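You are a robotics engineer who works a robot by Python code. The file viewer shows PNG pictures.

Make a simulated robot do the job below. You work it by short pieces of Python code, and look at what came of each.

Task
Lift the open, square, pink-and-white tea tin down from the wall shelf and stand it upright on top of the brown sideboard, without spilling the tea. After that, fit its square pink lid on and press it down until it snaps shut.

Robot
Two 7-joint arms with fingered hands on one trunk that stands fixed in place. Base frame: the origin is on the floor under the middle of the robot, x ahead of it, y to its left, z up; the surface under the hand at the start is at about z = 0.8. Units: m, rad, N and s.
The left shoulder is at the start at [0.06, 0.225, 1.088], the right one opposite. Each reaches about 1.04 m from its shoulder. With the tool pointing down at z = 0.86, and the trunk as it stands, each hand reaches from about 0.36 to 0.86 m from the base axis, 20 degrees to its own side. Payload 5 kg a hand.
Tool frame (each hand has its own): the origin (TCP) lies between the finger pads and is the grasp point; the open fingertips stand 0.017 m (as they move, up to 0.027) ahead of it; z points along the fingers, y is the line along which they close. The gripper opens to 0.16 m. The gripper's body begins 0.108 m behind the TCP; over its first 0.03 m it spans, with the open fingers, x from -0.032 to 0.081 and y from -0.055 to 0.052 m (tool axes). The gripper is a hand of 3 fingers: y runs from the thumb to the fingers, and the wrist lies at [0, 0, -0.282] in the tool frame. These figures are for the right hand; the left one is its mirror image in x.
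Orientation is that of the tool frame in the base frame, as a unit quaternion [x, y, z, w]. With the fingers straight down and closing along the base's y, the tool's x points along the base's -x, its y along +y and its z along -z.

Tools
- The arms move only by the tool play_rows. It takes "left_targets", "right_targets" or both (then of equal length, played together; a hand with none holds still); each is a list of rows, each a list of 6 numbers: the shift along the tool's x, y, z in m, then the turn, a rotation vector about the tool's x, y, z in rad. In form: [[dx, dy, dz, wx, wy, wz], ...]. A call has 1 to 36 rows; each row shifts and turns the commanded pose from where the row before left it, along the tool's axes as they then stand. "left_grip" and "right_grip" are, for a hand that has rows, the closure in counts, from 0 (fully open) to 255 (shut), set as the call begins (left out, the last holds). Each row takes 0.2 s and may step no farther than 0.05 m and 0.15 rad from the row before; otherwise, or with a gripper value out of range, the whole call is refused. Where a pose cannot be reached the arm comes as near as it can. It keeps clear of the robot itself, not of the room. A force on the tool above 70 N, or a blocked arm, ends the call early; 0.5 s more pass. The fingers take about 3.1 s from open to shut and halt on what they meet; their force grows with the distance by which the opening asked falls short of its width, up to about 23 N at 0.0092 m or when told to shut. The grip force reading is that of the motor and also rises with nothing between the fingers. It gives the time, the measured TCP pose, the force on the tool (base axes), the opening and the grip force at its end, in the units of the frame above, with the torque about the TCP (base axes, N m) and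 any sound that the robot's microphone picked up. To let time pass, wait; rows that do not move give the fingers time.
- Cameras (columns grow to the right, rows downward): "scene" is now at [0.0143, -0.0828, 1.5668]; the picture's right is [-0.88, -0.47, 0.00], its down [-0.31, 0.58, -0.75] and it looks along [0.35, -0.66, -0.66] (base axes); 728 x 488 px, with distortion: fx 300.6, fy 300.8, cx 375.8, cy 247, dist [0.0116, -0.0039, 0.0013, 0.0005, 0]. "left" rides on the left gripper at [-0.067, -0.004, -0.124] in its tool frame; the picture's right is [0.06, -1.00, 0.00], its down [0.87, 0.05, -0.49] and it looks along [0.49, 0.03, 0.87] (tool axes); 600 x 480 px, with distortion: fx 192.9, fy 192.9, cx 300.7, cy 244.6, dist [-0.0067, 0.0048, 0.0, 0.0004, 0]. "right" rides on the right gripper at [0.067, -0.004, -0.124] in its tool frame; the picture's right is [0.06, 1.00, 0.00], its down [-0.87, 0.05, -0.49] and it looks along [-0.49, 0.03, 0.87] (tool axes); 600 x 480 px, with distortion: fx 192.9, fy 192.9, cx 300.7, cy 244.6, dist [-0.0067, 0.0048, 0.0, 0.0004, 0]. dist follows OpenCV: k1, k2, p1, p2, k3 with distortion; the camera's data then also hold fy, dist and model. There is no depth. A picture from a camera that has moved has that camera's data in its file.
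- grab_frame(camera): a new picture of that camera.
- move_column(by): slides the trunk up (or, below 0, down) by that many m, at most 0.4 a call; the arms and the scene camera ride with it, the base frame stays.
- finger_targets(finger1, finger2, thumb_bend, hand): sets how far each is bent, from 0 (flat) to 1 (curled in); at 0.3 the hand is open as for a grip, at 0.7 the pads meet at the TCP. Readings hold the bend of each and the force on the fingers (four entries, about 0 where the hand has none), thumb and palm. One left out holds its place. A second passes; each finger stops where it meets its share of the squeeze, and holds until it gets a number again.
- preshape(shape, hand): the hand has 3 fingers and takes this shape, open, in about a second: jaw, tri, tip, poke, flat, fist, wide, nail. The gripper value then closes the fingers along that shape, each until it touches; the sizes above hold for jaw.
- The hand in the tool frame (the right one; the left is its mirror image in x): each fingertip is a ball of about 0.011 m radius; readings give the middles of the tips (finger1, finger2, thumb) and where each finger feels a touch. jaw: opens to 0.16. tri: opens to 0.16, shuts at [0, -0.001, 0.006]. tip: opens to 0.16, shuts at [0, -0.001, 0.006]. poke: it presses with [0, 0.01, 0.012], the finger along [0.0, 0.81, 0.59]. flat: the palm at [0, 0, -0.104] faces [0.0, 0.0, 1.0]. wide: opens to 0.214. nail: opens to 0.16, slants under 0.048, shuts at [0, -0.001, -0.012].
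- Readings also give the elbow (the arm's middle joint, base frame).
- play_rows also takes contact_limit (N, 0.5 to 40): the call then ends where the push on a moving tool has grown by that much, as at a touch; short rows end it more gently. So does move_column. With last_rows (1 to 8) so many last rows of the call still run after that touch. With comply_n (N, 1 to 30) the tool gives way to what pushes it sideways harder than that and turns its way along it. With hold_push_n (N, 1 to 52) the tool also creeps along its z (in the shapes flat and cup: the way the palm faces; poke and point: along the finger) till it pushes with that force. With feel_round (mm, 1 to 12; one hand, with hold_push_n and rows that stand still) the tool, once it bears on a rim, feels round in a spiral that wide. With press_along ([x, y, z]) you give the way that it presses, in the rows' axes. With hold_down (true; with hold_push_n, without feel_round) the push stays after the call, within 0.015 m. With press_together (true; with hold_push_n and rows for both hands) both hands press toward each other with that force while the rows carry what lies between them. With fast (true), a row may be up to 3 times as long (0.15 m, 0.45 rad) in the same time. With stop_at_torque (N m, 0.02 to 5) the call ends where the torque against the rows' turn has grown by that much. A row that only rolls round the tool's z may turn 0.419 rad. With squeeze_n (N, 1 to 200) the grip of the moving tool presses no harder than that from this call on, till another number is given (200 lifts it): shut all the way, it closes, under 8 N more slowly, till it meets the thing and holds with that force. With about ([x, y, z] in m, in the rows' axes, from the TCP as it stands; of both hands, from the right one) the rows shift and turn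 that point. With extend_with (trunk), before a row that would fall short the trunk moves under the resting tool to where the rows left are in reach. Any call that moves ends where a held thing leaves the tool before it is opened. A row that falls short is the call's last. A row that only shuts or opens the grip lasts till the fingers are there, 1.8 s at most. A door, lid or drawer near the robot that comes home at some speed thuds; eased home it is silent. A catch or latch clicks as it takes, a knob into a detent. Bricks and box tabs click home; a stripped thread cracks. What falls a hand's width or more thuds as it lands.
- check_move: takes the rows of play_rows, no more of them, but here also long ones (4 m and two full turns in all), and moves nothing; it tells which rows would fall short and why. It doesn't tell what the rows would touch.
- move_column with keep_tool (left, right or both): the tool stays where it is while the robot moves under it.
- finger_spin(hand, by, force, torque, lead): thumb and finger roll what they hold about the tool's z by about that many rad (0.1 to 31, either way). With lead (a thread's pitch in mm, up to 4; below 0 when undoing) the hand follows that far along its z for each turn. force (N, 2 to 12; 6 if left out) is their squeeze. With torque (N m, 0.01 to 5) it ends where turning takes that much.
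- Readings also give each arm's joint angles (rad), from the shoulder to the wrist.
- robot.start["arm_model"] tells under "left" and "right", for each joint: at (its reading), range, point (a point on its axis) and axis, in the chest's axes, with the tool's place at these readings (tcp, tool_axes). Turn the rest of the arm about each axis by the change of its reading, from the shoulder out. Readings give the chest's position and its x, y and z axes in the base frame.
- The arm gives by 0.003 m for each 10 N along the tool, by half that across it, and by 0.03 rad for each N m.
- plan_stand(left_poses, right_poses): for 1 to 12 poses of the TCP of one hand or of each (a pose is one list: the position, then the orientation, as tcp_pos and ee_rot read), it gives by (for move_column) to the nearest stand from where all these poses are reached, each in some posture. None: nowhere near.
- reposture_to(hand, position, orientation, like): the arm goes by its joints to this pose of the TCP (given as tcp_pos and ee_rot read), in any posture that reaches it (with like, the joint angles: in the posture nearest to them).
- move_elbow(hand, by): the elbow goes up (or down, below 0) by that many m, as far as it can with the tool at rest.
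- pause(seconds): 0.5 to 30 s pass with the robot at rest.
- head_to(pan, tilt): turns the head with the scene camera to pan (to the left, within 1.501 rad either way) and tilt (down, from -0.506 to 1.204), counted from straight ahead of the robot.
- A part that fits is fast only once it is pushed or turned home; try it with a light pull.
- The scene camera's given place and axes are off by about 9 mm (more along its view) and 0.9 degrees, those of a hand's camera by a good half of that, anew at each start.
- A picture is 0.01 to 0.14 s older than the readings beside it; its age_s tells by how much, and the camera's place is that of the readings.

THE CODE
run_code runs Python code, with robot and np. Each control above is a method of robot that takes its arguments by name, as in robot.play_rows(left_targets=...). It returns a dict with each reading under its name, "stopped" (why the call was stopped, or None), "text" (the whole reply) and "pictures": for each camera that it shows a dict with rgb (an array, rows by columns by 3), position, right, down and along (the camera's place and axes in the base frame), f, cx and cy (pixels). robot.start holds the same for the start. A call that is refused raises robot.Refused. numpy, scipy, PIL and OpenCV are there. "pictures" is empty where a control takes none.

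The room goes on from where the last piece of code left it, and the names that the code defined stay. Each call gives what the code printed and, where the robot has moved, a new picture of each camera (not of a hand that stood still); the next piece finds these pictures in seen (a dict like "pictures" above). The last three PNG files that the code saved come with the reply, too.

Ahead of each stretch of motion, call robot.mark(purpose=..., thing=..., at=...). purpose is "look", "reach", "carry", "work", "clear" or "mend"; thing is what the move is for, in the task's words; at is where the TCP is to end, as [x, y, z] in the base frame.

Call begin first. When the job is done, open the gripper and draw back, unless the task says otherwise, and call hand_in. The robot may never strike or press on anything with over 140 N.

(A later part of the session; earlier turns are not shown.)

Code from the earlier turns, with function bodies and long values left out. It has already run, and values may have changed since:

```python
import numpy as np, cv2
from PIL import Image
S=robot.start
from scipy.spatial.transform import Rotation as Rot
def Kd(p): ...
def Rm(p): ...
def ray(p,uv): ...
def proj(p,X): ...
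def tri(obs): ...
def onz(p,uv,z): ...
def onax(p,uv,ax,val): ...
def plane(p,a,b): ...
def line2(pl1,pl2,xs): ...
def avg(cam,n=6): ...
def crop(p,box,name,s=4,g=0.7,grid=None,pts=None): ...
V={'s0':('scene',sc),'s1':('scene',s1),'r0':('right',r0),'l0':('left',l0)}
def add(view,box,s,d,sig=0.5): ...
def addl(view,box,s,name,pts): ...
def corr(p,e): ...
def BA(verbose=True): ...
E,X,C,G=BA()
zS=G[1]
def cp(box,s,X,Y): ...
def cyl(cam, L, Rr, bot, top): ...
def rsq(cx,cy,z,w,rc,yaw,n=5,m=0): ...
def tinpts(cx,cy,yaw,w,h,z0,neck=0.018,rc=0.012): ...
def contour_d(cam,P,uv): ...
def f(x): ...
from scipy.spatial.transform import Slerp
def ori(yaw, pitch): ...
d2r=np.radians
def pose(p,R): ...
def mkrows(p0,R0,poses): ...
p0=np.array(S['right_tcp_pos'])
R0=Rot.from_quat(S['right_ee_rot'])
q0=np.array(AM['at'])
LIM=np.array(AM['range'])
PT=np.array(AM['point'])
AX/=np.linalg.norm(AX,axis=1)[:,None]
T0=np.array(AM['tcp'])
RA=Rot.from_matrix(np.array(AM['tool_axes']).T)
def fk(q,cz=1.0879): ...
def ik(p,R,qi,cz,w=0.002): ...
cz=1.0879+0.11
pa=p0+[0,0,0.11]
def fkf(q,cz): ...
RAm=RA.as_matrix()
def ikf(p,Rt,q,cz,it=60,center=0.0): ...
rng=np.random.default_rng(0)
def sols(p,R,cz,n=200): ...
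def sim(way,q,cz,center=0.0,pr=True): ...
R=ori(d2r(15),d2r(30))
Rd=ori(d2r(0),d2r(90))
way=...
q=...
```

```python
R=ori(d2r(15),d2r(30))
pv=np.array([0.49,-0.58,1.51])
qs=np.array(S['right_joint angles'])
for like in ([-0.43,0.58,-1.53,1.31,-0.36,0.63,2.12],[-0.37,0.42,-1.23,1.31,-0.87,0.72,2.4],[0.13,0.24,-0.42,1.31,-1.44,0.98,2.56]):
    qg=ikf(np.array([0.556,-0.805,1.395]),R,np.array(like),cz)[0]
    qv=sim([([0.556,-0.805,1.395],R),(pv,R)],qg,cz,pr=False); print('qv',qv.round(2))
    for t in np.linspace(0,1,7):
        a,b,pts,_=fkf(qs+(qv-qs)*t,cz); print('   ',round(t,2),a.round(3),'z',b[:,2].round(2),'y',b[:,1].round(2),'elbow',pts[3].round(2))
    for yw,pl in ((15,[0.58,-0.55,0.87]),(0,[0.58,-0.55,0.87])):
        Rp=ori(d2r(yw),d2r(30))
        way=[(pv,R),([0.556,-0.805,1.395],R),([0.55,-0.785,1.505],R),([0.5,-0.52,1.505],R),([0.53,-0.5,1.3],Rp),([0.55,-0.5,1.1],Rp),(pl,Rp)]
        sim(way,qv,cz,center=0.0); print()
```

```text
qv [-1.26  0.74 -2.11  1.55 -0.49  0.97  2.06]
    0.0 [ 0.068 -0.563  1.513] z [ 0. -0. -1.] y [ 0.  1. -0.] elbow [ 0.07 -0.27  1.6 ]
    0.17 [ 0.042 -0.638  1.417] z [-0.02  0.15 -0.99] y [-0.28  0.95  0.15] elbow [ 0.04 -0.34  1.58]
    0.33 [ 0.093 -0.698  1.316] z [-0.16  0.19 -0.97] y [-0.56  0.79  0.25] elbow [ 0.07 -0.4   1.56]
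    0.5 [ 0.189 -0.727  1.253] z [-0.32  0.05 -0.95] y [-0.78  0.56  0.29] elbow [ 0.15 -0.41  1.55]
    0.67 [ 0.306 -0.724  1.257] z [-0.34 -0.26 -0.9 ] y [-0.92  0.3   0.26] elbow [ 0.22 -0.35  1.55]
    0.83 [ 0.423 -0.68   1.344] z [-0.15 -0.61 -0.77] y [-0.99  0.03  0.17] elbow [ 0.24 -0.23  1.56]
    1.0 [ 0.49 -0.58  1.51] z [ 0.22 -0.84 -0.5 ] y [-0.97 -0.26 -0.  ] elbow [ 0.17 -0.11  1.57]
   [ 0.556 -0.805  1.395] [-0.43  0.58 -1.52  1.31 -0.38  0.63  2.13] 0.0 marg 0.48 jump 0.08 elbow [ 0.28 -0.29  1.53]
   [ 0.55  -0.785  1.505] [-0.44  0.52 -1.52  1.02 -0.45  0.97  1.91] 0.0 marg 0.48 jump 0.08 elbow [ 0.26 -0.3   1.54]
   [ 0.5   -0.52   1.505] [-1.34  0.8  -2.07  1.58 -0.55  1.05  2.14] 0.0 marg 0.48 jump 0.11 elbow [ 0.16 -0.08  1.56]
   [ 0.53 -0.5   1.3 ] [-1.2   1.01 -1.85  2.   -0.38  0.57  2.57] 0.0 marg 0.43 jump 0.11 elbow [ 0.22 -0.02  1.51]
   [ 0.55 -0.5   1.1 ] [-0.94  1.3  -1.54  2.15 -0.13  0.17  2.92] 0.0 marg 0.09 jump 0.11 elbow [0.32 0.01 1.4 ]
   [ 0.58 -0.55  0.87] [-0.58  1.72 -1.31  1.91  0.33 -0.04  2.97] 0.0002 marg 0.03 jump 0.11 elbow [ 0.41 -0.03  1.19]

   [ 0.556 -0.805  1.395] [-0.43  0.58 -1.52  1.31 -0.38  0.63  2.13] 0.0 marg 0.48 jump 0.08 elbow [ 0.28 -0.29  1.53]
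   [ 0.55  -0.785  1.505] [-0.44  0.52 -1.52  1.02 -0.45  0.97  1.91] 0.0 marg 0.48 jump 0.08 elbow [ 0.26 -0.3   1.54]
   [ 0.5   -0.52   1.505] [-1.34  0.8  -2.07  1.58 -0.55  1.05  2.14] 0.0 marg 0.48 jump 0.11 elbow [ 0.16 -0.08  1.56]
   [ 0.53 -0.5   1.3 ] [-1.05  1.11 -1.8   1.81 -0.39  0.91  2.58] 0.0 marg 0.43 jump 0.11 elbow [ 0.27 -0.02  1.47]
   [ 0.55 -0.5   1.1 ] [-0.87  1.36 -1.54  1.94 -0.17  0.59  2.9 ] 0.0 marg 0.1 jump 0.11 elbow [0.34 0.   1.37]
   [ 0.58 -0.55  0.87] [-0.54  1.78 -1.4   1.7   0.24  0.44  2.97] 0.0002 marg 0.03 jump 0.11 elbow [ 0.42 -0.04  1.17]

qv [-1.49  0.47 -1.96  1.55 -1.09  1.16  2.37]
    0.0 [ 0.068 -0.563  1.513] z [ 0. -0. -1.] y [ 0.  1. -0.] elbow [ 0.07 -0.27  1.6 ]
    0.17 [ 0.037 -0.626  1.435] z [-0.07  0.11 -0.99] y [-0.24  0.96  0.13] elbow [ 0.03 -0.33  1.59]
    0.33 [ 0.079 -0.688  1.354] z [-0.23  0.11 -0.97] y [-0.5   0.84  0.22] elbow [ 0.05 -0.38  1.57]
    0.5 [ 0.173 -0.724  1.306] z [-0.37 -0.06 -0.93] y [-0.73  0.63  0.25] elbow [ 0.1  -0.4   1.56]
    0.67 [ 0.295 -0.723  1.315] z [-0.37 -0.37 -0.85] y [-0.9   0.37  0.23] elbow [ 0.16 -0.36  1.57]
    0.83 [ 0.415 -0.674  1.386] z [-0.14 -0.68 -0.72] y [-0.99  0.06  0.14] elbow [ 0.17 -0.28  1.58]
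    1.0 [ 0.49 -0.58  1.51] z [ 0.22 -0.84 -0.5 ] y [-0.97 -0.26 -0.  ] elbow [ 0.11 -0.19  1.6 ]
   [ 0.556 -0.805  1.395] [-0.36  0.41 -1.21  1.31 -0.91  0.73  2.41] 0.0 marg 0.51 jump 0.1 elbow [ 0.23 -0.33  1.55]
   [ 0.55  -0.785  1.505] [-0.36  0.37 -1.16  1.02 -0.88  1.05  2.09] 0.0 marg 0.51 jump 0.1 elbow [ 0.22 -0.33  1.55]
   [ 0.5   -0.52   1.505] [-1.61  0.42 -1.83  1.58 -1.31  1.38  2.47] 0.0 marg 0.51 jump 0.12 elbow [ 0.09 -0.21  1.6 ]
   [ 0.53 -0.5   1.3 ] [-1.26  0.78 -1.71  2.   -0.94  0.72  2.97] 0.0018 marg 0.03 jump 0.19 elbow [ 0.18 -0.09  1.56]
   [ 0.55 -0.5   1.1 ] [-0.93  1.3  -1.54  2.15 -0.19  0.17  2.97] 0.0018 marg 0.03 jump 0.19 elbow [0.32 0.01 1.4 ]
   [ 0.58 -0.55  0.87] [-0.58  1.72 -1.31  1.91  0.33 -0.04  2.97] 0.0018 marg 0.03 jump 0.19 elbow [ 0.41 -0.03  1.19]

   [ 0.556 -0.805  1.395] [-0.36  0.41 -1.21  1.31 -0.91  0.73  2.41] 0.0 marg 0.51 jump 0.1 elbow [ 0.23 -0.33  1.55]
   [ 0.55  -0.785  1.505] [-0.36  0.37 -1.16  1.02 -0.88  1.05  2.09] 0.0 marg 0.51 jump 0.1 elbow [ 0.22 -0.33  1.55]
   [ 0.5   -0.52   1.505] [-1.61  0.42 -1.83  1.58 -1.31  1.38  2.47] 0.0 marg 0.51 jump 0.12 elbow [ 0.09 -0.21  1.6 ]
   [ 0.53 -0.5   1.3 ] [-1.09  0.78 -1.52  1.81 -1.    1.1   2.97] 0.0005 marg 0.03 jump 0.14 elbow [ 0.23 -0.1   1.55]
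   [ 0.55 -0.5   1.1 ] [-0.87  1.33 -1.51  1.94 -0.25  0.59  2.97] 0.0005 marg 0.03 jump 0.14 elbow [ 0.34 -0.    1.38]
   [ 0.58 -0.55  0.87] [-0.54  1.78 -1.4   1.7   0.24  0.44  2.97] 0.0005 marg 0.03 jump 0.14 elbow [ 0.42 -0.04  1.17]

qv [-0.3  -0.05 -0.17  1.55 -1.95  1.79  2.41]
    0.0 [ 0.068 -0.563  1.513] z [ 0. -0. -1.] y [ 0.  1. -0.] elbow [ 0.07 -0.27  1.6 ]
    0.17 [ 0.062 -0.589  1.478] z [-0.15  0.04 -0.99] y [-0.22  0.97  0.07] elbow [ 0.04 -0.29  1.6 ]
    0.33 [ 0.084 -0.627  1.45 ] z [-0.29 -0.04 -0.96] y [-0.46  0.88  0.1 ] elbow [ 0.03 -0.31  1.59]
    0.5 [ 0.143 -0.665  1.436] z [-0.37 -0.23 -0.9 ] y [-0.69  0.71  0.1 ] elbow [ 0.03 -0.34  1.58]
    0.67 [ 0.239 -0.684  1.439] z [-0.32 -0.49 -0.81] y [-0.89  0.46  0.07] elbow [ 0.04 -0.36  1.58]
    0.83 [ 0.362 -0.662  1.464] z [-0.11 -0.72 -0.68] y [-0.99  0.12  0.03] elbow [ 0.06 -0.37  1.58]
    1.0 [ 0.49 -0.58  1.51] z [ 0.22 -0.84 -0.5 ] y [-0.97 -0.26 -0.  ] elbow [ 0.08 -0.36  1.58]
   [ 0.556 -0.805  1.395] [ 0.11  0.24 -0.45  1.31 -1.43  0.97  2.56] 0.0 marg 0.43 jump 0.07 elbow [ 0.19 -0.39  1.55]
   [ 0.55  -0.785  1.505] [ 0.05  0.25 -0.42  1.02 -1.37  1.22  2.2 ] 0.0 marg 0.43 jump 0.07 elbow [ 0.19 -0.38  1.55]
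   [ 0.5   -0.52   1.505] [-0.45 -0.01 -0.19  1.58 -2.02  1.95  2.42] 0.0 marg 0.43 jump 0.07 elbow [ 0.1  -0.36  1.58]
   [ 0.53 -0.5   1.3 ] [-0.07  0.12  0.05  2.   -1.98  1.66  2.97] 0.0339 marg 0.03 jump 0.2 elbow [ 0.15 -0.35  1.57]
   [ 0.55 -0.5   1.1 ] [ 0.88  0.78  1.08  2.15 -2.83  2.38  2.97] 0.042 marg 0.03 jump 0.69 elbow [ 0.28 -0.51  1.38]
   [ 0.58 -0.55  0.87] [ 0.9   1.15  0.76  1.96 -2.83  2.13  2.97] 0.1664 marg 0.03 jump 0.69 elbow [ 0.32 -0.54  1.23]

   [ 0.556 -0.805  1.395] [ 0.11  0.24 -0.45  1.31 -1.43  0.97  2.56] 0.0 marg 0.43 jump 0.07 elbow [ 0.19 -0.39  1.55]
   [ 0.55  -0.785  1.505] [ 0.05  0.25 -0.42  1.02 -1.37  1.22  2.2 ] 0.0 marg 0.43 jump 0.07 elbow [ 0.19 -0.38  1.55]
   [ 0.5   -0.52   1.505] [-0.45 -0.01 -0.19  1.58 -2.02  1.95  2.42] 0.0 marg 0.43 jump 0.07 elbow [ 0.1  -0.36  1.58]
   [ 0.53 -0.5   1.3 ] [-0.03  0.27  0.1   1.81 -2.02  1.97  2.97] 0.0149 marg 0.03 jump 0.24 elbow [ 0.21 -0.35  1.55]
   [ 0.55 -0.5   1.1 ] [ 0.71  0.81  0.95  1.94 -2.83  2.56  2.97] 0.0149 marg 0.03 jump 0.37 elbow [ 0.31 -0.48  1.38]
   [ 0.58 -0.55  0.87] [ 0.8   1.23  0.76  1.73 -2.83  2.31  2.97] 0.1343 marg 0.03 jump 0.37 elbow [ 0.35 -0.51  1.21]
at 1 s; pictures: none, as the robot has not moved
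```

```python
cr=C['r0']; Bq=(0,20)
b=np.array([onz(cr,cp(Bq,3,*q),zS) for q in [(420,655),(592,670),(660,712),(708,800),(700,880)]])
def circ(P):
    A=np.c_[2*P[:,:2],np.ones(len(P))];s=np.linalg.lstsq(A,(P[:,:2]**2).sum(1),rcond=None)[0];return s[:2],np.sqrt(s[2]+s[:2]@s[:2])
print(b,circ(b))
for z in (1.38,1.40,1.42,1.44):
    t=np.array([onz(cr,cp(Bq,3,*q),z) for q in [(240,745),(180,790),(160,850),(200,935),(318,1012),(330,728)]]);print(z,circ(t))
cz=1.0879+0.11
def pathinfo(qa,qb,cz):
    P=[];tips=[]
    for t in np.linspace(0,1,25):
        a,b,pts,_=fkf(qa+(qb-qa)*t,cz);P.append(a)
        tips+= [a+b@v for v in ([0,.1,.017],[0,-.1,.017],[.08,0,-.11],[-.035,0,-.11])]
    P=np.array(P);tips=np.array(tips);d=P[-1]-P[0];d/=np.linalg.norm(d)
    dev=np.linalg.norm(np.cross(P-P[0],d),axis=1).max(); sink=min(P[0,2],P[-1,2])-P[:,2].min()
    over=tips[tips[:,1]<-0.58]
    return round(dev,3),round(sink,3),'low',over[:,2].min().round(3),'ymin',tips[:,1].min().round(3)
for pv_,pit in (([0.49,-0.58,1.51],30),([0.49,-0.58,1.58],30),([0.47,-0.52,1.56],30),([0.47,-0.52,1.60],25),([0.45,-0.45,1.56],30),([0.49,-0.58,1.58],20)):
    Rv=ori(d2r(15),d2r(pit)); print(pv_,pit)
    for q in sols(pv_,Rv,cz,150):
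        if q[5]>0 and q[0]<0.7 and abs(q[1])<0.7 and q[1]>-0.15: print('  ',q.round(2),fkf(q,cz)[2][3].round(2),pathinfo(qs,q,cz))
```

```text
[[ 0.1196 -0.7516  1.3267]
 [ 0.1224 -0.6852  1.3267]
 [ 0.141  -0.6611  1.3267]
 [ 0.1883 -0.6463  1.3267]
 [ 0.2417 -0.6561  1.3267]] (array([ 0.1945, -0.7235]), np.float64(0.08072968699974711))
1.38 (array([ 0.2147, -0.734 ]), np.float64(0.09728341149729497))
1.4 (array([ 0.1861, -0.7115]), np.float64(0.08412960420644755))
1.42 (array([ 0.1575, -0.689 ]), np.float64(0.07097579691559149))
1.44 (array([ 0.1288, -0.6665]), np.float64(0.05782198962474439))
[0.49, -0.58, 1.51] 30
   [-1.1  -0.08 -0.9   1.55 -2.05  1.88  2.37] [ 0.08 -0.38  1.57] (np.float64(0.158), np.float64(0.096), 'low', np.float64(1.388), 'ymin', np.float64(-0.753))
   [ 0.43 -0.06  0.51  1.55 -1.88  1.73  2.42] [ 0.08 -0.35  1.58] (np.float64(0.119), np.float64(0.061), 'low', np.float64(1.424), 'ymin', np.float64(-0.735))
   [-2.22  0.09 -2.19  1.55 -1.8   1.66  2.44] [ 0.08 -0.34  1.59] (np.float64(0.217), np.float64(0.162), 'low', np.float64(1.311), 'ymin', np.float64(-0.773))
   [-1.31  0.68 -2.07  1.55 -0.63  0.99  2.15] [ 0.15 -0.13  1.58] (np.float64(0.3), np.float64(0.251), 'low', np.float64(1.215), 'ymin', np.float64(-0.795))
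[0.49, -0.58, 1.58] 30
   [-1.58  0.05 -1.47  1.3  -1.89  1.84  2.19] [ 0.1  -0.34  1.58] (np.float64(0.187), np.float64(0.1), 'low', np.float64(1.387), 'ymin', np.float64(-0.771))
   [-1.38  0.48 -1.92  1.3  -1.    1.31  2.12] [ 0.13 -0.2   1.59] (np.float64(0.261), np.float64(0.177), 'low', np.float64(1.302), 'ymin', np.float64(-0.795))
   [-0.74  0.01 -0.57  1.3  -1.99  1.91  2.17] [ 0.1  -0.35  1.58] (np.float64(0.149), np.float64(0.062), 'low', np.float64(1.429), 'ymin', np.float64(-0.753))
   [ 0.14  0.01  0.33  1.3  -2.    1.92  2.16] [ 0.1  -0.36  1.58] (np.float64(0.12), np.float64(0.042), 'low', np.float64(1.449), 'ymin', np.float64(-0.735))
[0.47, -0.52, 1.56] 30
   [-1.28 -0.07 -0.88  1.47 -2.23  2.19  2.17] [ 0.09 -0.37  1.57] (np.float64(0.147), np.float64(0.083), 'low', np.float64(1.402), 'ymin', np.float64(-0.72))
   [-0.49 -0.04 -0.15  1.47 -2.13  2.1   2.21] [ 0.08 -0.36  1.58] (np.float64(0.125), np.float64(0.064), 'low', np.float64(1.423), 'ymin', np.float64(-0.71))
   [ 0.18 -0.05  0.47  1.47 -2.06  2.05  2.23] [ 0.08 -0.35  1.58] (np.float64(0.109), np.float64(0.053), 'low', np.float64(1.434), 'ymin', np.float64(-0.702))
   [-2.16  0.13 -1.99  1.47 -1.87  1.89  2.29] [ 0.07 -0.32  1.59] (np.float64(0.207), np.float64(0.143), 'low', np.float64(1.333), 'ymin', np.float64(-0.746))
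   [-1.49  0.67 -2.09  1.47 -0.81  1.24  2.12] [ 0.11 -0.12  1.58] (np.float64(0.292), np.float64(0.226), 'low', np.float64(1.242), 'ymin', np.float64(-0.777))
[0.47, -0.52, 1.6] 25
   [-1.86 -0.15 -1.29  1.41 -2.59  2.41  1.96] [ 0.11 -0.4   1.56] (np.float64(0.162), np.float64(0.079), 'low', np.float64(1.405), 'ymin', np.float64(-0.731))
   [-1.25 -0.04 -0.84  1.41 -2.3   2.18  2.11] [ 0.09 -0.36  1.58] (np.float64(0.152), np.float64(0.072), 'low', np.float64(1.413), 'ymin', np.float64(-0.728))
   [-0.79 -0.03 -0.4   1.41 -2.26  2.15  2.13] [ 0.09 -0.36  1.58] (np.float64(0.138), np.float64(0.06), 'low', np.float64(1.427), 'ymin', np.float64(-0.721))
   [ 0.24 -0.03  0.59  1.41 -2.19  2.1   2.16] [ 0.08 -0.35  1.58] (np.float64(0.111), np.float64(0.043), 'low', np.float64(1.445), 'ymin', np.float64(-0.705))
   [-1.89  0.24 -1.84  1.41 -1.74  1.74  2.28] [ 0.07 -0.27  1.6 ] (np.float64(0.222), np.float64(0.14), 'low', np.float64(1.337), 'ymin', np.float64(-0.76))
   [-1.49  0.67 -2.09  1.41 -0.87  1.24  2.13] [ 0.11 -0.12  1.58] (np.float64(0.299), np.float64(0.213), 'low', np.float64(1.256), 'ymin', np.float64(-0.783))
[0.45, -0.45, 1.56] 30
   [-0.11 -0.04  0.39  1.53 -2.25  2.34  2.16] [ 0.08 -0.35  1.58] (np.float64(0.109), np.float64(0.061), 'low', np.float64(1.422), 'ymin', np.float64(-0.677))
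   [-1.99  0.32 -1.87  1.53 -1.64  1.83  2.33] [ 0.05 -0.24  1.6 ] (np.float64(0.226), np.float64(0.164), 'low', np.float64(1.306), 'ymin', np.float64(-0.73))
   [-1.73  0.63 -2.02  1.53 -1.09  1.46  2.24] [ 0.06 -0.13  1.59] (np.float64(0.279), np.float64(0.213), 'low', np.float64(1.252), 'ymin', np.float64(-0.75))
[0.49, -0.58, 1.58] 20
   [ 0.14 -0.05  0.31  1.5  -2.11  1.82  2.36] [ 0.08 -0.35  1.58] (np.float64(0.13), np.float64(0.05), 'low', np.float64(1.439), 'ymin', np.float64(-0.747))
   [-1.4   0.64 -2.06  1.5  -0.91  1.    2.31] [ 0.13 -0.14  1.59] (np.float64(0.304), np.float64(0.222), 'low', np.float64(1.249), 'ymin', np.float64(-0.81))
at 1 s; pictures: none, as the robot has not moved
```

```python
for pit in (35,38,40):
    R=ori(d2r(15),d2r(pit))
    for p in ([0.556,-0.805,1.398],[0.55,-0.78,1.50],[0.545,-0.76,1.50]):
        t=robot.check_move(right_targets=mkrows(p0,R0,[(np.array(p)-[0,0,0.11],R)]))['text'].split('\n')[0]
        print(pit,p,robot.plan_stand(right_poses=[pose(p,R)])['text'],t[-200:])
for pv_,pit in (([0.50,-0.60,1.57],35),([0.49,-0.56,1.57],35),([0.51,-0.63,1.57],35)):
    Rv=ori(d2r(15),d2r(pit)); print(pv_,pit)
    for like in ([0.14,0.01,0.33,1.3,-2.0,1.92,2.16],[0.5,0.1,0.7,1.3,-2.0,1.92,2.16],[-0.2,0.05,-0.1,1.3,-2.0,1.92,2.16]):
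        q,e=ikf(np.array(pv_),Rv,np.array(like),cz); print('  ',q.round(2),round(e,4),fkf(q,cz)[2][3].round(2),pathinfo(qs,q,cz))
R=ori(d2r(15),d2r(35)); pv=np.array([0.5,-0.6,1.57]); qv=ikf(pv,R,np.array([0.14,0.01,0.33,1.3,-2.0,1.92,2.16]),cz)[0]
Rp=ori(d2r(90),d2r(35)); Rd=ori(d2r(90),d2r(90))
way=[(pv,R),([0.556,-0.805,1.398],R),([0.55,-0.78,1.505],R),([0.54,-0.62,1.505],ori(d2r(35),d2r(35))),([0.58,-0.49,1.48],ori(d2r(75),d2r(35))),([0.58,-0.47,1.3],Rp),([0.58,-0.5,1.1],Rp),([0.58,-0.53,0.87],Rp),([0.47,-0.52,0.97],ori(d2r(90),d2r(60))),([0.43,-0.53,0.81],Rd),([0.58,-0.53,0.93],Rd)]
q=sim(way,qv,cz)
```

```text
35 [0.556, -0.805, 1.398] by: 0.1 every row is in reach
35 [0.55, -0.78, 1.5] by: None every row is in reach
35 [0.545, -0.76, 1.5] by: 0.1 every row is in reach
38 [0.556, -0.805, 1.398] by: 0.1 every row is in reach
38 [0.55, -0.78, 1.5] by: None every row is in reach
38 [0.545, -0.76, 1.5] by: None every row is in reach
40 [0.556, -0.805, 1.398] by: 0.1 every row is in reach
40 [0.55, -0.78, 1.5] by: None every row is in reach
40 [0.545, -0.76, 1.5] by: None every row is in reach
[0.5, -0.6, 1.57] 35
   [ 0.17  0.06  0.3   1.17 -1.92  1.91  2.08] 0.0 [ 0.12 -0.36  1.57] (np.float64(0.12), np.float64(0.039), 'low', np.float64(1.453), 'ymin', np.float64(-0.743))
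   [ 0.51  0.07  0.69  1.17 -1.98  1.95  2.07] 0.0001 [ 0.12 -0.37  1.57] (np.float64(0.112), np.float64(0.037), 'low', np.float64(1.454), 'ymin', np.float64(-0.736))
   [-0.19  0.06 -0.09  1.17 -1.87  1.88  2.09] 0.0 [ 0.12 -0.35  1.58] (np.float64(0.132), np.float64(0.046), 'low', np.float64(1.447), 'ymin', np.float64(-0.751))
[0.49, -0.56, 1.57] 35
   [ 0.12  0.03  0.35  1.25 -1.99  2.02  2.09] 0.0 [ 0.11 -0.36  1.58] (np.float64(0.115), np.float64(0.043), 'low', np.float64(1.448), 'ymin', np.float64(-0.723))
   [ 0.47  0.04  0.71  1.25 -2.03  2.04  2.09] 0.0001 [ 0.11 -0.36  1.57] (np.float64(0.107), np.float64(0.04), 'low', np.float64(1.449), 'ymin', np.float64(-0.717))
   [-0.26  0.03 -0.05  1.25 -1.97  2.    2.1 ] 0.0 [ 0.11 -0.35  1.58] (np.float64(0.126), np.float64(0.049), 'low', np.float64(1.442), 'ymin', np.float64(-0.73))
[0.51, -0.63, 1.57] 35
   [ 0.2   0.1   0.27  1.1  -1.87  1.85  2.05] 0.0 [ 0.14 -0.37  1.57] (np.float64(0.126), np.float64(0.037), 'low', np.float64(1.457), 'ymin', np.float64(-0.76))
   [ 0.53  0.11  0.67  1.1  -1.97  1.91  2.04] 0.0 [ 0.14 -0.38  1.56] (np.float64(0.116), np.float64(0.034), 'low', np.float64(1.458), 'ymin', np.float64(-0.752))
   [-0.14  0.09 -0.13  1.1  -1.79  1.8   2.07] 0.0 [ 0.14 -0.36  1.57] (np.float64(0.139), np.float64(0.044), 'low', np.float64(1.451), 'ymin', np.float64(-0.77))
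   [ 0.556 -0.805  1.398] [ 0.55  0.26  0.14  1.19 -1.51  1.17  2.39] 0.0 marg 0.61 jump 0.07 elbow [ 0.18 -0.42  1.53]
   [ 0.55  -0.78   1.505] [ 0.43  0.28  0.14  0.88 -1.55  1.46  2.05] 0.0 marg 0.61 jump 0.07 elbow [ 0.2  -0.41  1.53]
   [ 0.54  -0.62   1.505] [ 0.37 -0.07  0.25  1.45 -1.4   1.24  2.16] 0.0 marg 0.61 jump 0.1 elbow [ 0.07 -0.36  1.58]
   [ 0.58 -0.49  1.48] [ 0.14 -0.21  0.01  1.65 -0.67  0.81  1.5 ] 0.0 marg 0.61 jump 0.1 elbow [ 0.02 -0.36  1.58]
   [ 0.58 -0.47  1.3 ] [-0.27 -0.21 -0.61  2.05 -0.04  0.31  0.88] 0.0 marg 0.52 jump 0.11 elbow [ 0.02 -0.4   1.56]
   [ 0.58 -0.5   1.1 ] [-1.38 -0.45 -1.84  2.23  0.21 -0.2   0.54] 0.0001 marg 0.33 jump 0.16 elbow [ 0.06 -0.52  1.47]
   [ 0.58 -0.53  0.87] [-1.56 -1.03 -2.21  2.08 -0.01 -0.45  0.37] 0.0001 marg 0.33 jump 0.16 elbow [ 0.09 -0.62  1.25]
   [ 0.47 -0.52  0.97] [-1.89 -0.29 -2.54  2.25  0.08  0.04  0.59] 0.0501 marg 0.03 jump 0.24 elbow [ 0.13 -0.48  1.51]
   [ 0.43 -0.53  0.81] [-1.96 -0.77 -2.54  1.95 -1.48  0.8   1.69] 0.0619 marg 0.03 jump 0.95 elbow [ 0.2  -0.57  1.36]
   [ 0.58 -0.53  0.93] [-2.21 -0.78 -2.45  1.52 -1.29  1.23  1.33] 0.0619 marg 0.03 jump 0.95 elbow [ 0.26 -0.53  1.37]
at 1 s; pictures: scene
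```

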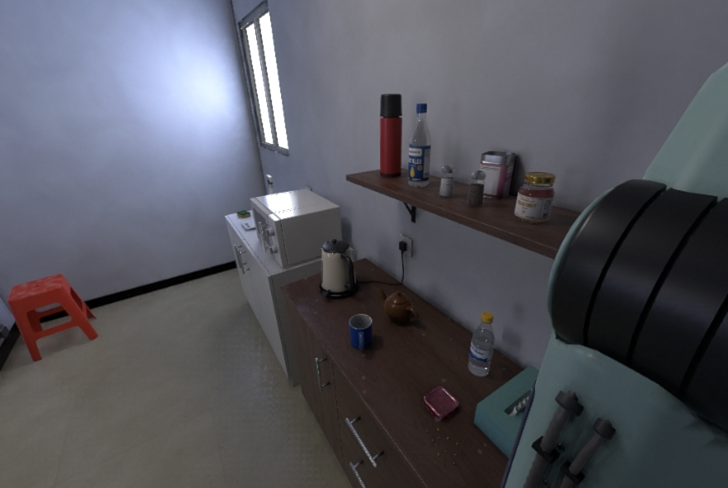

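```python
pit=d2r(36)
R=ori(d2r(15),pit); pv=np.array([0.51,-0.62,1.57])
O=lambda y,p=36: ori(d2r(y),d2r(p))
for like in ([-0.2,0.09,-0.15,1.1,-1.79,1.8,2.07],[-0.6,0.12,-0.65,1.1,-1.7,1.75,2.07]):
  qv=ikf(pv,R,np.array(like),cz)[0]; print(qv.round(2),pathinfo(qs,qv,cz))
  for cen in (0,0.05):
    way=[(pv,R),([0.556,-0.805,1.398],R),([0.55,-0.78,1.505],R),([0.58,-0.63,1.505],O(25)),([0.66,-0.50,1.46],O(50)),([0.68,-0.47,1.3],O(60)),([0.66,-0.5,1.1],O(60)),([0.58,-0.53,0.87],O(60)),([0.5,-0.52,0.97],O(75,60)),([0.43,-0.53,0.81],O(90,90)),([0.58,-0.53,0.93],O(60,90))]
    q=sim(way,qv,cz,center=cen);print()
```

```text
[-0.19  0.1  -0.16  1.09 -1.79  1.83  2.05] (np.float64(0.139), np.float64(0.045), 'low', np.float64(1.45), 'ymin', np.float64(-0.765))
   [ 0.556 -0.805  1.398] [ 0.25  0.27 -0.28  1.17 -1.31  1.09  2.34] 0.0 marg 0.67 jump 0.07 elbow [ 0.2  -0.4   1.54]
   [ 0.55  -0.78   1.505] [ 0.18  0.3  -0.27  0.84 -1.31  1.39  2.  ] 0.0 marg 0.67 jump 0.07 elbow [ 0.21 -0.39  1.54]
   [ 0.58  -0.63   1.505] [-0.1   0.13 -0.19  1.22 -1.54  1.46  2.2 ] 0.0 marg 0.67 jump 0.07 elbow [ 0.15 -0.36  1.57]
   [ 0.66 -0.5   1.46] [-0.15  0.09 -0.09  1.46 -1.37  1.13  2.22] 0.0 marg 0.67 jump 0.07 elbow [ 0.13 -0.35  1.57]
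   [ 0.68 -0.47  1.3 ] [-0.07  0.11 -0.15  1.85 -1.53  0.64  2.71] 0.0 marg 0.29 jump 0.07 elbow [ 0.14 -0.36  1.57]
   [ 0.66 -0.5   1.1 ] [ 1.25  0.69  1.24  2.12 -2.57  1.18  2.97] 0.0283 marg 0.03 jump 0.71 elbow [ 0.18 -0.55  1.4 ]
   [ 0.58 -0.53  0.87] [ 1.42  1.11  0.98  2.28 -2.83  1.36  2.97] 0.1693 marg 0.03 jump 0.71 elbow [ 0.15 -0.62  1.23]
   [ 0.5  -0.52  0.97] [ 1.63  0.62  1.22  2.25 -2.02  0.69  2.5 ] 0.1693 marg 0.03 jump 0.71 elbow [ 0.08 -0.57  1.41]
   [ 0.43 -0.53  0.81] [ 1.32  0.86  0.82  1.95 -1.66  0.99  1.69] 0.1693 marg 0.03 jump 0.71 elbow [ 0.17 -0.59  1.32]
   [ 0.58 -0.53  0.93] [ 1.03  0.85  0.88  1.52 -1.46  1.35  1.88] 0.1693 marg 0.03 jump 0.71 elbow [ 0.25 -0.55  1.34]

   [ 0.556 -0.805  1.398] [ 0.22  0.27 -0.32  1.17 -1.29  1.09  2.33] 0.0 marg 0.67 jump 0.07 elbow [ 0.2  -0.4   1.54]
   [ 0.55  -0.78   1.505] [ 0.14  0.3  -0.33  0.84 -1.28  1.38  2.  ] 0.0 marg 0.67 jump 0.07 elbow [ 0.21 -0.39  1.54]
   [ 0.58  -0.63   1.505] [-0.18  0.13 -0.28  1.22 -1.52  1.45  2.19] 0.0 marg 0.67 jump 0.07 elbow [ 0.15 -0.36  1.57]
   [ 0.66 -0.5   1.46] [-0.23  0.09 -0.19  1.46 -1.36  1.12  2.22] 0.0 marg 0.67 jump 0.07 elbow [ 0.13 -0.35  1.57]
   [ 0.68 -0.47  1.3 ] [-0.17  0.11 -0.26  1.85 -1.52  0.62  2.71] 0.0 marg 0.3 jump 0.07 elbow [ 0.14 -0.36  1.57]
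   [ 0.66 -0.5   1.1 ] [ 1.27  0.73  1.29  2.12 -2.59  1.23  2.92] 0.0302 marg 0.03 jump 0.75 elbow [ 0.18 -0.56  1.39]
   [ 0.58 -0.53  0.87] [ 1.42  1.11  0.98  2.28 -2.83  1.36  2.97] 0.1693 marg 0.03 jump 0.75 elbow [ 0.15 -0.62  1.23]
   [ 0.5  -0.52  0.97] [ 1.72  0.84  1.43  2.25 -2.12  0.98  2.31] 0.1693 marg 0.03 jump 0.75 elbow [ 0.05 -0.6   1.34]
   [ 0.43 -0.53  0.81] [ 1.39  0.92  0.93  1.95 -1.76  1.1   1.67] 0.1693 marg 0.03 jump 0.75 elbow [ 0.15 -0.61  1.3 ]
   [ 0.58 -0.53  0.93] [ 1.05  0.86  0.91  1.52 -1.5   1.37  1.89] 0.1693 marg 0.03 jump 0.75 elbow [ 0.25 -0.55  1.34]

[-0.6   0.12 -0.65  1.09 -1.68  1.76  2.06] (np.float64(0.159), np.float64(0.062), 'low', np.float64(1.433), 'ymin', np.float64(-0.777))
   [ 0.556 -0.805  1.398] [-0.02  0.31 -0.69  1.17 -1.09  1.    2.29] 0.0 marg 0.71 jump 0.06 elbow [ 0.21 -0.37  1.54]
   [ 0.55  -0.78   1.505] [-0.05  0.34 -0.68  0.84 -1.07  1.31  1.96] 0.0 marg 0.71 jump 0.07 elbow [ 0.22 -0.37  1.54]
   [ 0.58  -0.63   1.505] [-0.48  0.15 -0.65  1.22 -1.42  1.39  2.19] 0.0 marg 0.71 jump 0.07 elbow [ 0.15 -0.34  1.57]
   [ 0.66 -0.5   1.46] [-0.54  0.1  -0.53  1.46 -1.3   1.08  2.21] 0.0 marg 0.71 jump 0.07 elbow [ 0.13 -0.34  1.58]
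   [ 0.68 -0.47  1.3 ] [-0.46  0.13 -0.59  1.85 -1.46  0.58  2.7 ] 0.0 marg 0.3 jump 0.07 elbow [ 0.14 -0.34  1.57]
   [ 0.66 -0.5   1.1 ] [ 1.25  0.69  1.24  2.12 -2.57  1.18  2.97] 0.0358 marg 0.03 jump 0.83 elbow [ 0.18 -0.55  1.4 ]
   [ 0.58 -0.53  0.87] [ 1.42  1.11  0.98  2.28 -2.83  1.36  2.97] 0.1693 marg 0.03 jump 0.83 elbow [ 0.15 -0.62  1.23]
   [ 0.5  -0.52  0.97] [ 1.63  0.62  1.22  2.25 -2.02  0.69  2.5 ] 0.1693 marg 0.03 jump 0.83 elbow [ 0.08 -0.57  1.41]
   [ 0.43 -0.53  0.81] [ 1.32  0.86  0.82  1.95 -1.66  0.99  1.69] 0.1693 marg 0.03 jump 0.83 elbow [ 0.17 -0.59  1.32]
   [ 0.58 -0.53  0.93] [ 1.03  0.85  0.88  1.52 -1.46  1.35  1.88] 0.1693 marg 0.03 jump 0.83 elbow [ 0.25 -0.55  1.34]

   [ 0.556 -0.805  1.398] [-0.05  0.32 -0.74  1.17 -1.06  0.99  2.28] 0.0 marg 0.72 jump 0.07 elbow [ 0.21 -0.37  1.54]
   [ 0.55  -0.78   1.505] [-0.08  0.35 -0.75  0.84 -1.02  1.3   1.95] 0.0 marg 0.72 jump 0.07 elbow [ 0.23 -0.36  1.54]
   [ 0.58  -0.63   1.505] [-0.57  0.16 -0.77  1.22 -1.38  1.37  2.18] 0.0 marg 0.72 jump 0.08 elbow [ 0.15 -0.33  1.58]
   [ 0.66 -0.5   1.46] [-0.66  0.11 -0.67  1.46 -1.27  1.07  2.21] 0.0 marg 0.72 jump 0.08 elbow [ 0.13 -0.34  1.58]
   [ 0.68 -0.47  1.3 ] [-0.6   0.14 -0.75  1.85 -1.42  0.55  2.69] 0.0 marg 0.31 jump 0.08 elbow [ 0.15 -0.34  1.58]
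   [ 0.66 -0.5   1.1 ] [ 1.27  0.73  1.29  2.12 -2.59  1.23  2.92] 0.0376 marg 0.03 jump 0.86 elbow [ 0.18 -0.56  1.39]
   [ 0.58 -0.53  0.87] [ 1.42  1.11  0.98  2.28 -2.83  1.36  2.97] 0.1693 marg 0.03 jump 0.86 elbow [ 0.15 -0.62  1.23]
   [ 0.5  -0.52  0.97] [ 1.72  0.84  1.43  2.25 -2.12  0.98  2.31] 0.1693 marg 0.03 jump 0.86 elbow [ 0.05 -0.6   1.34]
   [ 0.43 -0.53  0.81] [ 1.39  0.92  0.93  1.95 -1.76  1.1   1.67] 0.1693 marg 0.03 jump 0.86 elbow [ 0.15 -0.61  1.3 ]
   [ 0.58 -0.53  0.93] [ 1.05  0.86  0.91  1.52 -1.5   1.37  1.89] 0.1693 marg 0.03 jump 0.86 elbow [ 0.25 -0.55  1.34]
at 1 s; pictures: none, as the robot has not moved
```

```python
def pinfo(qa,qb):
    P=np.array([fkf(qa+(qb-qa)*t,cz)[0] for t in np.linspace(0,1,25)])
    d=P[-1]-P[0];L=np.linalg.norm(d);d/=L
    t=np.clip((P-P[0])@d,0,L); dev=np.linalg.norm(P-P[0]-t[:,None]*d,axis=1).max()
    return 'dev %.3f sink %.3f ymin %.3f xmax %.3f'%(dev,min(P[0,2],P[-1,2])-P[:,2].min(),P[:,1].min(),P[:,0].max())
R=O(15); pv=np.array([0.50,-0.58,1.57])
for likeC in ([-1.03,0.91,-2.22,1.3,0.03,0.93,1.71],[-1.26,0.74,-2.11,1.3,-0.49,0.97,2.06],[-1.2,0.4,-1.7,1.3,-1.1,1.3,2.2]):
    qC,e=ikf(pv,R,np.array(likeC),cz); print('C',qC.round(2),round(e,4),fkf(qC,cz)[2][3].round(2))
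    for pi_,fr in (([0.25,-0.45,1.58],0.4),([0.3,-0.38,1.55],0.5),([0.4,-0.40,1.58],0.8),([0.4,-0.25,1.58],0.6),([0.3,-0.25,1.5],0.3)):
        Ri=Slerp([0,1],Rot.concatenate([R0,R]))(fr)
        qi=sim([(pa,R0),(pi_,Ri)],qs,cz,pr=False); print('   ',pi_,qi.round(2),pinfo(qi,qC))
    for likeM in ([-0.2,0.09,-0.15,1.1,-1.79,1.8,2.07],):
        qM=ikf(np.array([0.47,-0.52,1.58]),R,np.array(likeM),cz)[0]; print('   M',qM.round(2),pinfo(qM,qC))
    way=[(pv,R),([0.556,-0.805,1.398],R),([0.55,-0.78,1.505],R),([0.55,-0.60,1.505],O(15)),([0.58,-0.50,1.44],O(15)),([0.58,-0.49,1.3],O(15)),([0.58,-0.5,1.1],O(10)),([0.58,-0.53,0.87],O(5)),([0.5,-0.5,0.97],O(5,60)),([0.43,-0.53,0.81],O(0,90)),([0.58,-0.53,0.93],O(5,90))]
    q=sim(way,qC,cz,center=0.02);print()
```

```text
C [-0.96  0.8  -2.22  1.17 -0.13  1.37  1.56] 0.0 [ 0.24 -0.13  1.55]
    [0.25, -0.45, 1.58] [ 1.69 -0.62  0.68  1.09 -1.19  2.59  1.92] dev 0.342 sink 0.271 ymin -0.726 xmax 0.500
    [0.3, -0.38, 1.55] [ 1.66 -0.8   0.77  1.27 -0.97  2.37  2.06] dev 0.338 sink 0.256 ymin -0.716 xmax 0.500
    [0.4, -0.4, 1.58] [ 1.64 -0.72  1.07  1.21 -0.97  1.99  2.03] dev 0.316 sink 0.274 ymin -0.720 xmax 0.505
    [0.4, -0.25, 1.58] [ 2.12 -0.24 -2.54  0.29 -2.81  2.83 -2.97] dev 0.642 sink 0.003 ymin -0.748 xmax 0.500
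    [0.3, -0.25, 1.5] [ 1.61 -0.95  0.78  1.37 -1.12  2.83  2.13] dev 0.326 sink 0.207 ymin -0.683 xmax 0.500
   M [-0.39  0.01 -0.07  1.27 -2.08  2.18  2.03] dev 0.186 sink 0.186 ymin -0.594 xmax 0.513
   [ 0.556 -0.805  1.398] [-0.34  0.69 -1.67  1.17  0.06  0.85  1.71] 0.0 marg 0.37 jump 0.06 elbow [ 0.31 -0.29  1.51]
   [ 0.55  -0.78   1.505] [-0.3   0.63 -1.69  0.84 -0.08  1.21  1.6 ] 0.0 marg 0.37 jump 0.07 elbow [ 0.29 -0.31  1.52]
   [ 0.55  -0.6    1.505] [-0.91  0.78 -2.    1.25 -0.21  1.18  1.79] 0.0 marg 0.37 jump 0.09 elbow [ 0.25 -0.15  1.54]
   [ 0.58 -0.5   1.44] [-1.04  0.96 -1.98  1.45 -0.18  1.13  1.96] 0.0 marg 0.37 jump 0.09 elbow [ 0.25 -0.06  1.51]
   [ 0.58 -0.49  1.3 ] [-1.05  1.11 -1.87  1.79  0.01  0.77  2.14] 0.0 marg 0.37 jump 0.09 elbow [ 0.27 -0.02  1.48]
   [ 0.58 -0.5   1.1 ] [-0.86  1.37 -1.62  1.96  0.36  0.47  2.32] 0.0 marg 0.37 jump 0.09 elbow [0.35 0.   1.37]
   [ 0.58 -0.53  0.87] [-0.6   1.76 -1.41  1.8   0.73  0.36  2.47] 0.0 marg 0.3 jump 0.09 elbow [ 0.41 -0.02  1.19]
   [ 0.5  -0.5   0.97] [-0.66  1.08 -1.37  2.09  0.62  0.41  2.02] 0.0 marg 0.3 jump 0.12 elbow [ 0.37 -0.11  1.44]
   [ 0.43 -0.53  0.81] [ 0.11  0.86 -0.82  1.95  0.72  0.48  1.6 ] 0.0 marg 0.3 jump 0.12 elbow [ 0.38 -0.37  1.4 ]
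   [ 0.58 -0.53  0.93] [-0.11  0.93 -1.05  1.52  0.36  1.04  1.8 ] 0.0 marg 0.3 jump 0.12 elbow [ 0.4  -0.3   1.41]

C [-1.12  0.63 -2.01  1.17 -0.55  1.35  1.81] 0.0 [ 0.19 -0.17  1.58]
    [0.25, -0.45, 1.58] [ 1.69 -0.62  0.68  1.09 -1.19  2.59  1.92] dev 0.306 sink 0.228 ymin -0.721 xmax 0.500
    [0.3, -0.38, 1.55] [ 1.66 -0.8   0.77  1.27 -0.97  2.37  2.06] dev 0.302 sink 0.216 ymin -0.707 xmax 0.500
    [0.4, -0.4, 1.58] [ 1.64 -0.72  1.07  1.21 -0.97  1.99  2.03] dev 0.262 sink 0.223 ymin -0.707 xmax 0.510
    [0.4, -0.25, 1.58] [ 2.12 -0.24 -2.54  0.29 -2.81  2.83 -2.97] dev 0.676 sink 0.002 ymin -0.770 xmax 0.500
    [0.3, -0.25, 1.5] [ 1.61 -0.95  0.78  1.37 -1.12  2.83  2.13] dev 0.298 sink 0.173 ymin -0.673 xmax 0.500
   M [-0.39  0.01 -0.07  1.27 -2.08  2.18  2.03] dev 0.137 sink 0.134 ymin -0.583 xmax 0.528
   [ 0.556 -0.805  1.398] [-0.34  0.55 -1.44  1.17 -0.33  0.83  1.95] 0.0 marg 0.58 jump 0.07 elbow [ 0.28 -0.31  1.53]
   [ 0.55  -0.78   1.505] [-0.3   0.52 -1.44  0.84 -0.39  1.2   1.75] 0.0 marg 0.58 jump 0.07 elbow [ 0.27 -0.32  1.53]
   [ 0.55  -0.6    1.505] [-1.    0.62 -1.81  1.25 -0.57  1.2   2.01] 0.0 marg 0.58 jump 0.1 elbow [ 0.22 -0.18  1.57]
   [ 0.58 -0.5   1.44] [-1.11  0.8  -1.81  1.45 -0.52  1.14  2.2 ] 0.0 marg 0.58 jump 0.1 elbow [ 0.22 -0.1   1.55]
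   [ 0.58 -0.49  1.3 ] [-1.09  0.95 -1.75  1.79 -0.34  0.77  2.43] 0.0 marg 0.57 jump 0.1 elbow [ 0.24 -0.05  1.51]
   [ 0.58 -0.5   1.1 ] [-0.86  1.28 -1.55  1.96  0.08  0.43  2.59] 0.0 marg 0.41 jump 0.1 elbow [ 0.34 -0.01  1.4 ]
   [ 0.58 -0.53  0.87] [-0.59  1.71 -1.37  1.8   0.56  0.32  2.62] 0.0 marg 0.35 jump 0.1 elbow [ 0.41 -0.03  1.2 ]
   [ 0.5  -0.5   0.97] [-0.65  1.03 -1.33  2.09  0.48  0.37  2.17] 0.0 marg 0.35 jump 0.11 elbow [ 0.36 -0.12  1.45]
   [ 0.43 -0.53  0.81] [ 0.17  0.81 -0.73  1.95  0.58  0.43  1.74] 0.0 marg 0.35 jump 0.11 elbow [ 0.36 -0.39  1.41]
   [ 0.58 -0.53  0.93] [-0.07  0.89 -0.96  1.52  0.27  1.    1.88] 0.0 marg 0.35 jump 0.11 elbow [ 0.39 -0.31  1.42]

C [-1.26  0.4  -1.73  1.17 -1.07  1.49  2.03] 0.0 [ 0.14 -0.23  1.59]
    [0.25, -0.45, 1.58] [ 1.69 -0.62  0.68  1.09 -1.19  2.59  1.92] dev 0.267 sink 0.169 ymin -0.710 xmax 0.500
    [0.3, -0.38, 1.55] [ 1.66 -0.8   0.77  1.27 -0.97  2.37  2.06] dev 0.270 sink 0.159 ymin -0.696 xmax 0.500
    [0.4, -0.4, 1.58] [ 1.64 -0.72  1.07  1.21 -0.97  1.99  2.03] dev 0.212 sink 0.154 ymin -0.692 xmax 0.505
    [0.4, -0.25, 1.58] [ 2.12 -0.24 -2.54  0.29 -2.81  2.83 -2.97] dev 0.717 sink 0.004 ymin -0.794 xmax 0.500
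    [0.3, -0.25, 1.5] [ 1.61 -0.95  0.78  1.37 -1.12  2.83  2.13] dev 0.281 sink 0.121 ymin -0.667 xmax 0.500
   M [-0.39  0.01 -0.07  1.27 -2.08  2.18  2.03] dev 0.078 sink 0.070 ymin -0.580 xmax 0.525
   [ 0.556 -0.805  1.398] [-0.27  0.43 -1.17  1.17 -0.69  0.88  2.13] 0.0 marg 0.82 jump 0.08 elbow [ 0.25 -0.34  1.54]
   [ 0.55  -0.78   1.505] [-0.25  0.43 -1.16  0.84 -0.69  1.23  1.86] 0.0 marg 0.8 jump 0.08 elbow [ 0.25 -0.34  1.54]
   [ 0.55  -0.6    1.505] [-1.04  0.41 -1.53  1.25 -1.04  1.33  2.21] 0.0 marg 0.8 jump 0.1 elbow [ 0.18 -0.24  1.58]
   [ 0.58 -0.5   1.44] [-1.15  0.55 -1.52  1.45 -1.01  1.28  2.44] 0.0 marg 0.56 jump 0.1 elbow [ 0.18 -0.18  1.58]
   [ 0.58 -0.49  1.3 ] [-1.12  0.68 -1.51  1.79 -0.91  0.91  2.81] 0.0 marg 0.19 jump 0.1 elbow [ 0.21 -0.13  1.56]
   [ 0.58 -0.5   1.1 ] [-0.86  1.16 -1.45  1.96 -0.33  0.44  2.95] 0.0 marg 0.03 jump 0.1 elbow [ 0.33 -0.04  1.43]
   [ 0.58 -0.53  0.87] [-0.58  1.66 -1.32  1.8   0.35  0.28  2.82] 0.0 marg 0.03 jump 0.1 elbow [ 0.42 -0.04  1.22]
   [ 0.5  -0.5   0.97] [-0.64  0.98 -1.29  2.09  0.31  0.34  2.34] 0.0 marg 0.03 jump 0.11 elbow [ 0.36 -0.14  1.46]
   [ 0.43 -0.53  0.81] [ 0.23  0.78 -0.65  1.95  0.43  0.39  1.89] 0.0 marg 0.03 jump 0.11 elbow [ 0.35 -0.4   1.41]
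   [ 0.58 -0.53  0.93] [-0.03  0.84 -0.86  1.52  0.17  0.97  1.96] 0.0 marg 0.03 jump 0.11 elbow [ 0.38 -0.33  1.42]
at 1 s; pictures: none, as the robot has not moved
```

```python
def cur(r): return np.array(r['right_tcp_pos']),Rot.from_quat(r['right_ee_rot'])
def brief(r):
    print('t',r['t'],'stopped',r['stopped'])
    for k in ('right_tcp_pos','right_ee_rot','right_wrist_force','right_moment','right_gripper_width','right_grip_force','right_finger forces','right_fingertips','right_joint angles','right_elbow','chest position'):
        print(' ',k,r.get(k))
    ex=[l for l in r['text'].split('\n') if not l.startswith(('left_','right_','t:','trunk travel','chest','head pan'))]
    print('  other:',ex, [l for l in r['text'].split('\n') if l.startswith('right_') and 'touch' in l])
from scipy.interpolate import PchipInterpolator, CubicSpline
from scipy.spatial.transform import RotationSpline
def smooth(way,step=0.04,astep=0.12,ease=True,nmin=1):
    P=np.array([w[0] for w in way],float); Rs=Rot.concatenate([w[1] for w in way])
    seg=np.maximum(np.linalg.norm(np.diff(P,axis=0),axis=1)/step,(Rs[:-1].inv()*Rs[1:]).magnitude()/astep)
    u=np.r_[0,np.cumsum(seg+1e-6)]
    f=PchipInterpolator(u,P); sl=Slerp(u,Rs)
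    n=max(nmin,int(np.ceil(u[-1]*(1.0 if not ease else 1.0)))+(2 if ease else 0))
    while True:
        w=np.ones(n)
        if ease and n>=4: w[0]=w[-1]=0.35; w[1]=w[-2]=0.75
        t=np.cumsum(w)/w.sum()*u[-1]; t[-1]=u[-1]; t=np.minimum(t,u[-1])
        poses=[(f(a),sl(a)) for a in t]
        rows=np.array(mkrows(P[0],Rs[0],poses))
        if np.linalg.norm(rows[:,:3],axis=1).max()<0.049 and np.linalg.norm(rows[:,3:],axis=1).max()<0.147: return rows.tolist(),poses
        n+=1
robot.mark(purpose="reach",thing="tea tin",at=[0.49,-0.56,1.57])
r=robot.move_column(by=0.11); brief(r)
p,Rc=cur(r)
Ri=Slerp([0,1],Rot.concatenate([Rc,O(15)]))(0.6)
rows,_=smooth([(p,Rc),([0.33,-0.44,1.58],Ri)],step=0.045,astep=0.14)
ck=robot.check_move(right_targets=rows)['text'];print(len(rows),ck)
if ck.startswith('every'):
    r=robot.play_rows(right_targets=rows,right_grip=60); brief(r)
```

```text
t 3.2 stopped None
  right_tcp_pos [0.068, -0.5627, 1.5126]
  right_ee_rot [0.0, 1.0, 0.0, 0.0]
  right_wrist_force [0.7, -0.9, 0.3]
  right_moment [-0.01, -0.02, -0.02]
  right_gripper_width 0.16
  right_grip_force 0.0
  right_finger forces [0.0, 0.1, 0.0, 0.1, 0.0, 0.0]
  right_fingertips [[0.0152, 0.0899, 0.0065], [-0.0152, 0.09, 0.0059], [0.0002, -0.0917, 0.0055]]
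  right_joint angles [1.689, -0.346, 0.061, 1.091, -1.197, 2.806, 1.869]
  right_elbow [0.0767, -0.2645, 1.5972]
  chest position [0.0012, 0.0012, 1.1965]
  other: [] []
11 every row is in reach
right fingertips at the last pose, as now bent (base frame): [[0.243, -0.414, 1.564], [0.257, -0.394, 1.548], [0.409, -0.482, 1.597]]
t 5.9 stopped None
  right_tcp_pos [0.3292, -0.4402, 1.5806]
  right_ee_rot [-0.476, 0.824, -0.241, -0.189]
  right_wrist_force [0.3, -0.2, -0.2]
  right_moment [0.01, -0.02, -0.01]
  right_gripper_width 0.1214
  right_grip_force 0.0
  right_finger forces [0.1, 0.0, 0.0, 0.0, 0.0, 0.1]
  right_fingertips [[0.0154, 0.0717, 0.006], [-0.0154, 0.0721, 0.0069], [0.0007, -0.0738, 0.0043]]
  right_joint angles [1.7, -0.66, 0.911, 1.124, -1.045, 2.258, 2.012]
  right_elbow [0.1214, -0.1311, 1.5855]
  chest position [0.0014, 0.0015, 1.1966]
  other: ["right joints allow a turn about the tool's z of: [1.571, -5.061]"] []
at 6 s; pictures: scene, right, left
```

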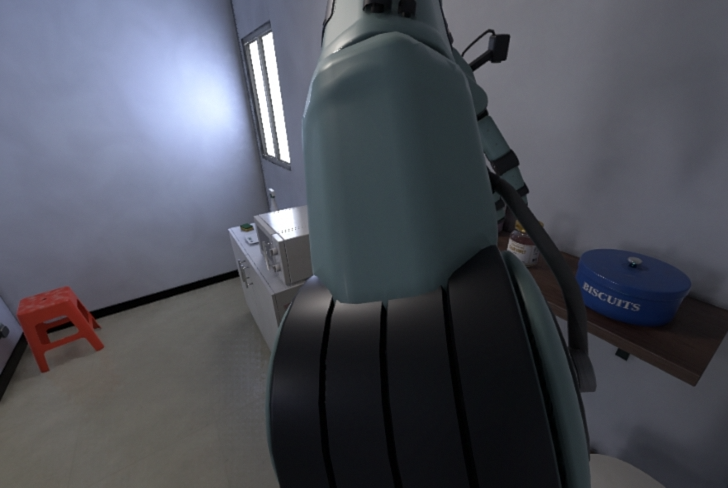

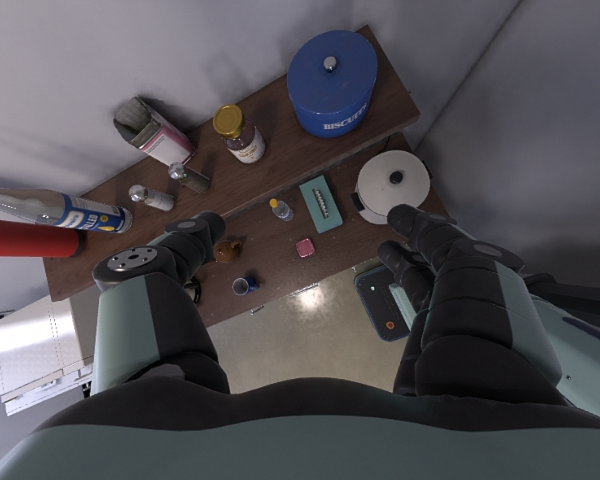

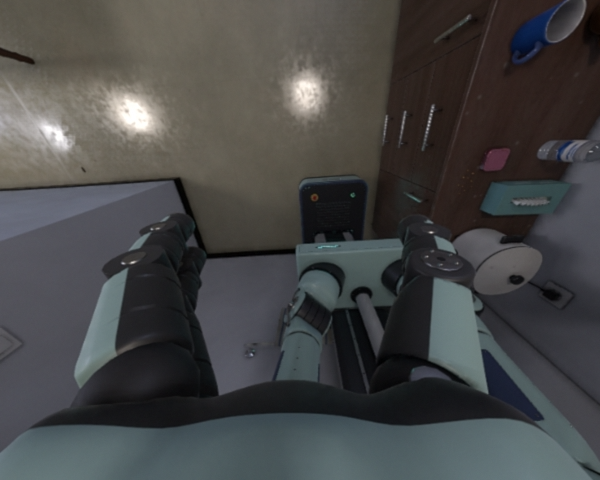

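```python
r1=avg('right'); V['r1']=('right',r1); st_r1=r
R=O(15); pv=np.array([0.49,-0.56,1.57])
qC,e=ikf(pv,R,np.array([-1.05,0.72,-2.1,1.2,-0.33,1.35,1.7]),cz);print(qC.round(2),fkf(qC,cz)[2][3])
try:
    r=robot.reposture_to(hand='right',position=pv.tolist(),orientation=R.as_quat().tolist(),like=qC.tolist()); brief(r)
    r2=avg('right'); V['r2']=('right',r2); Image.fromarray(r2['rgb']).save('a.png')
except robot.Refused as ex: print('refused',ex)
```

```text
[-1.11  0.74 -2.16  1.23 -0.34  1.35  1.7 ] [ 0.2025 -0.1291  1.5633]
t 16.7 stopped None
  right_tcp_pos [0.4915, -0.5598, 1.5701]
  right_ee_rot [0.707, -0.544, 0.358, 0.276]
  right_wrist_force [0.8, 0.1, 0.5]
  right_moment [0.0, 0.01, 0.02]
  right_gripper_width 0.1214
  right_grip_force 0.1
  right_finger forces [0.1, 0.1, 0.0, 0.0, 0.1, 0.0]
  right_fingertips [[0.0154, 0.0717, 0.006], [-0.0154, 0.0721, 0.0069], [0.0007, -0.0738, 0.0043]]
  right_joint angles [-1.103, 0.747, -2.154, 1.218, -0.337, 1.358, 1.693]
  right_elbow [0.2031, -0.129, 1.5599]
  chest position [-0.0002, -0.0003, 1.1985]
  other: [] []
at 17 s; pictures: scene, right, a.png
```

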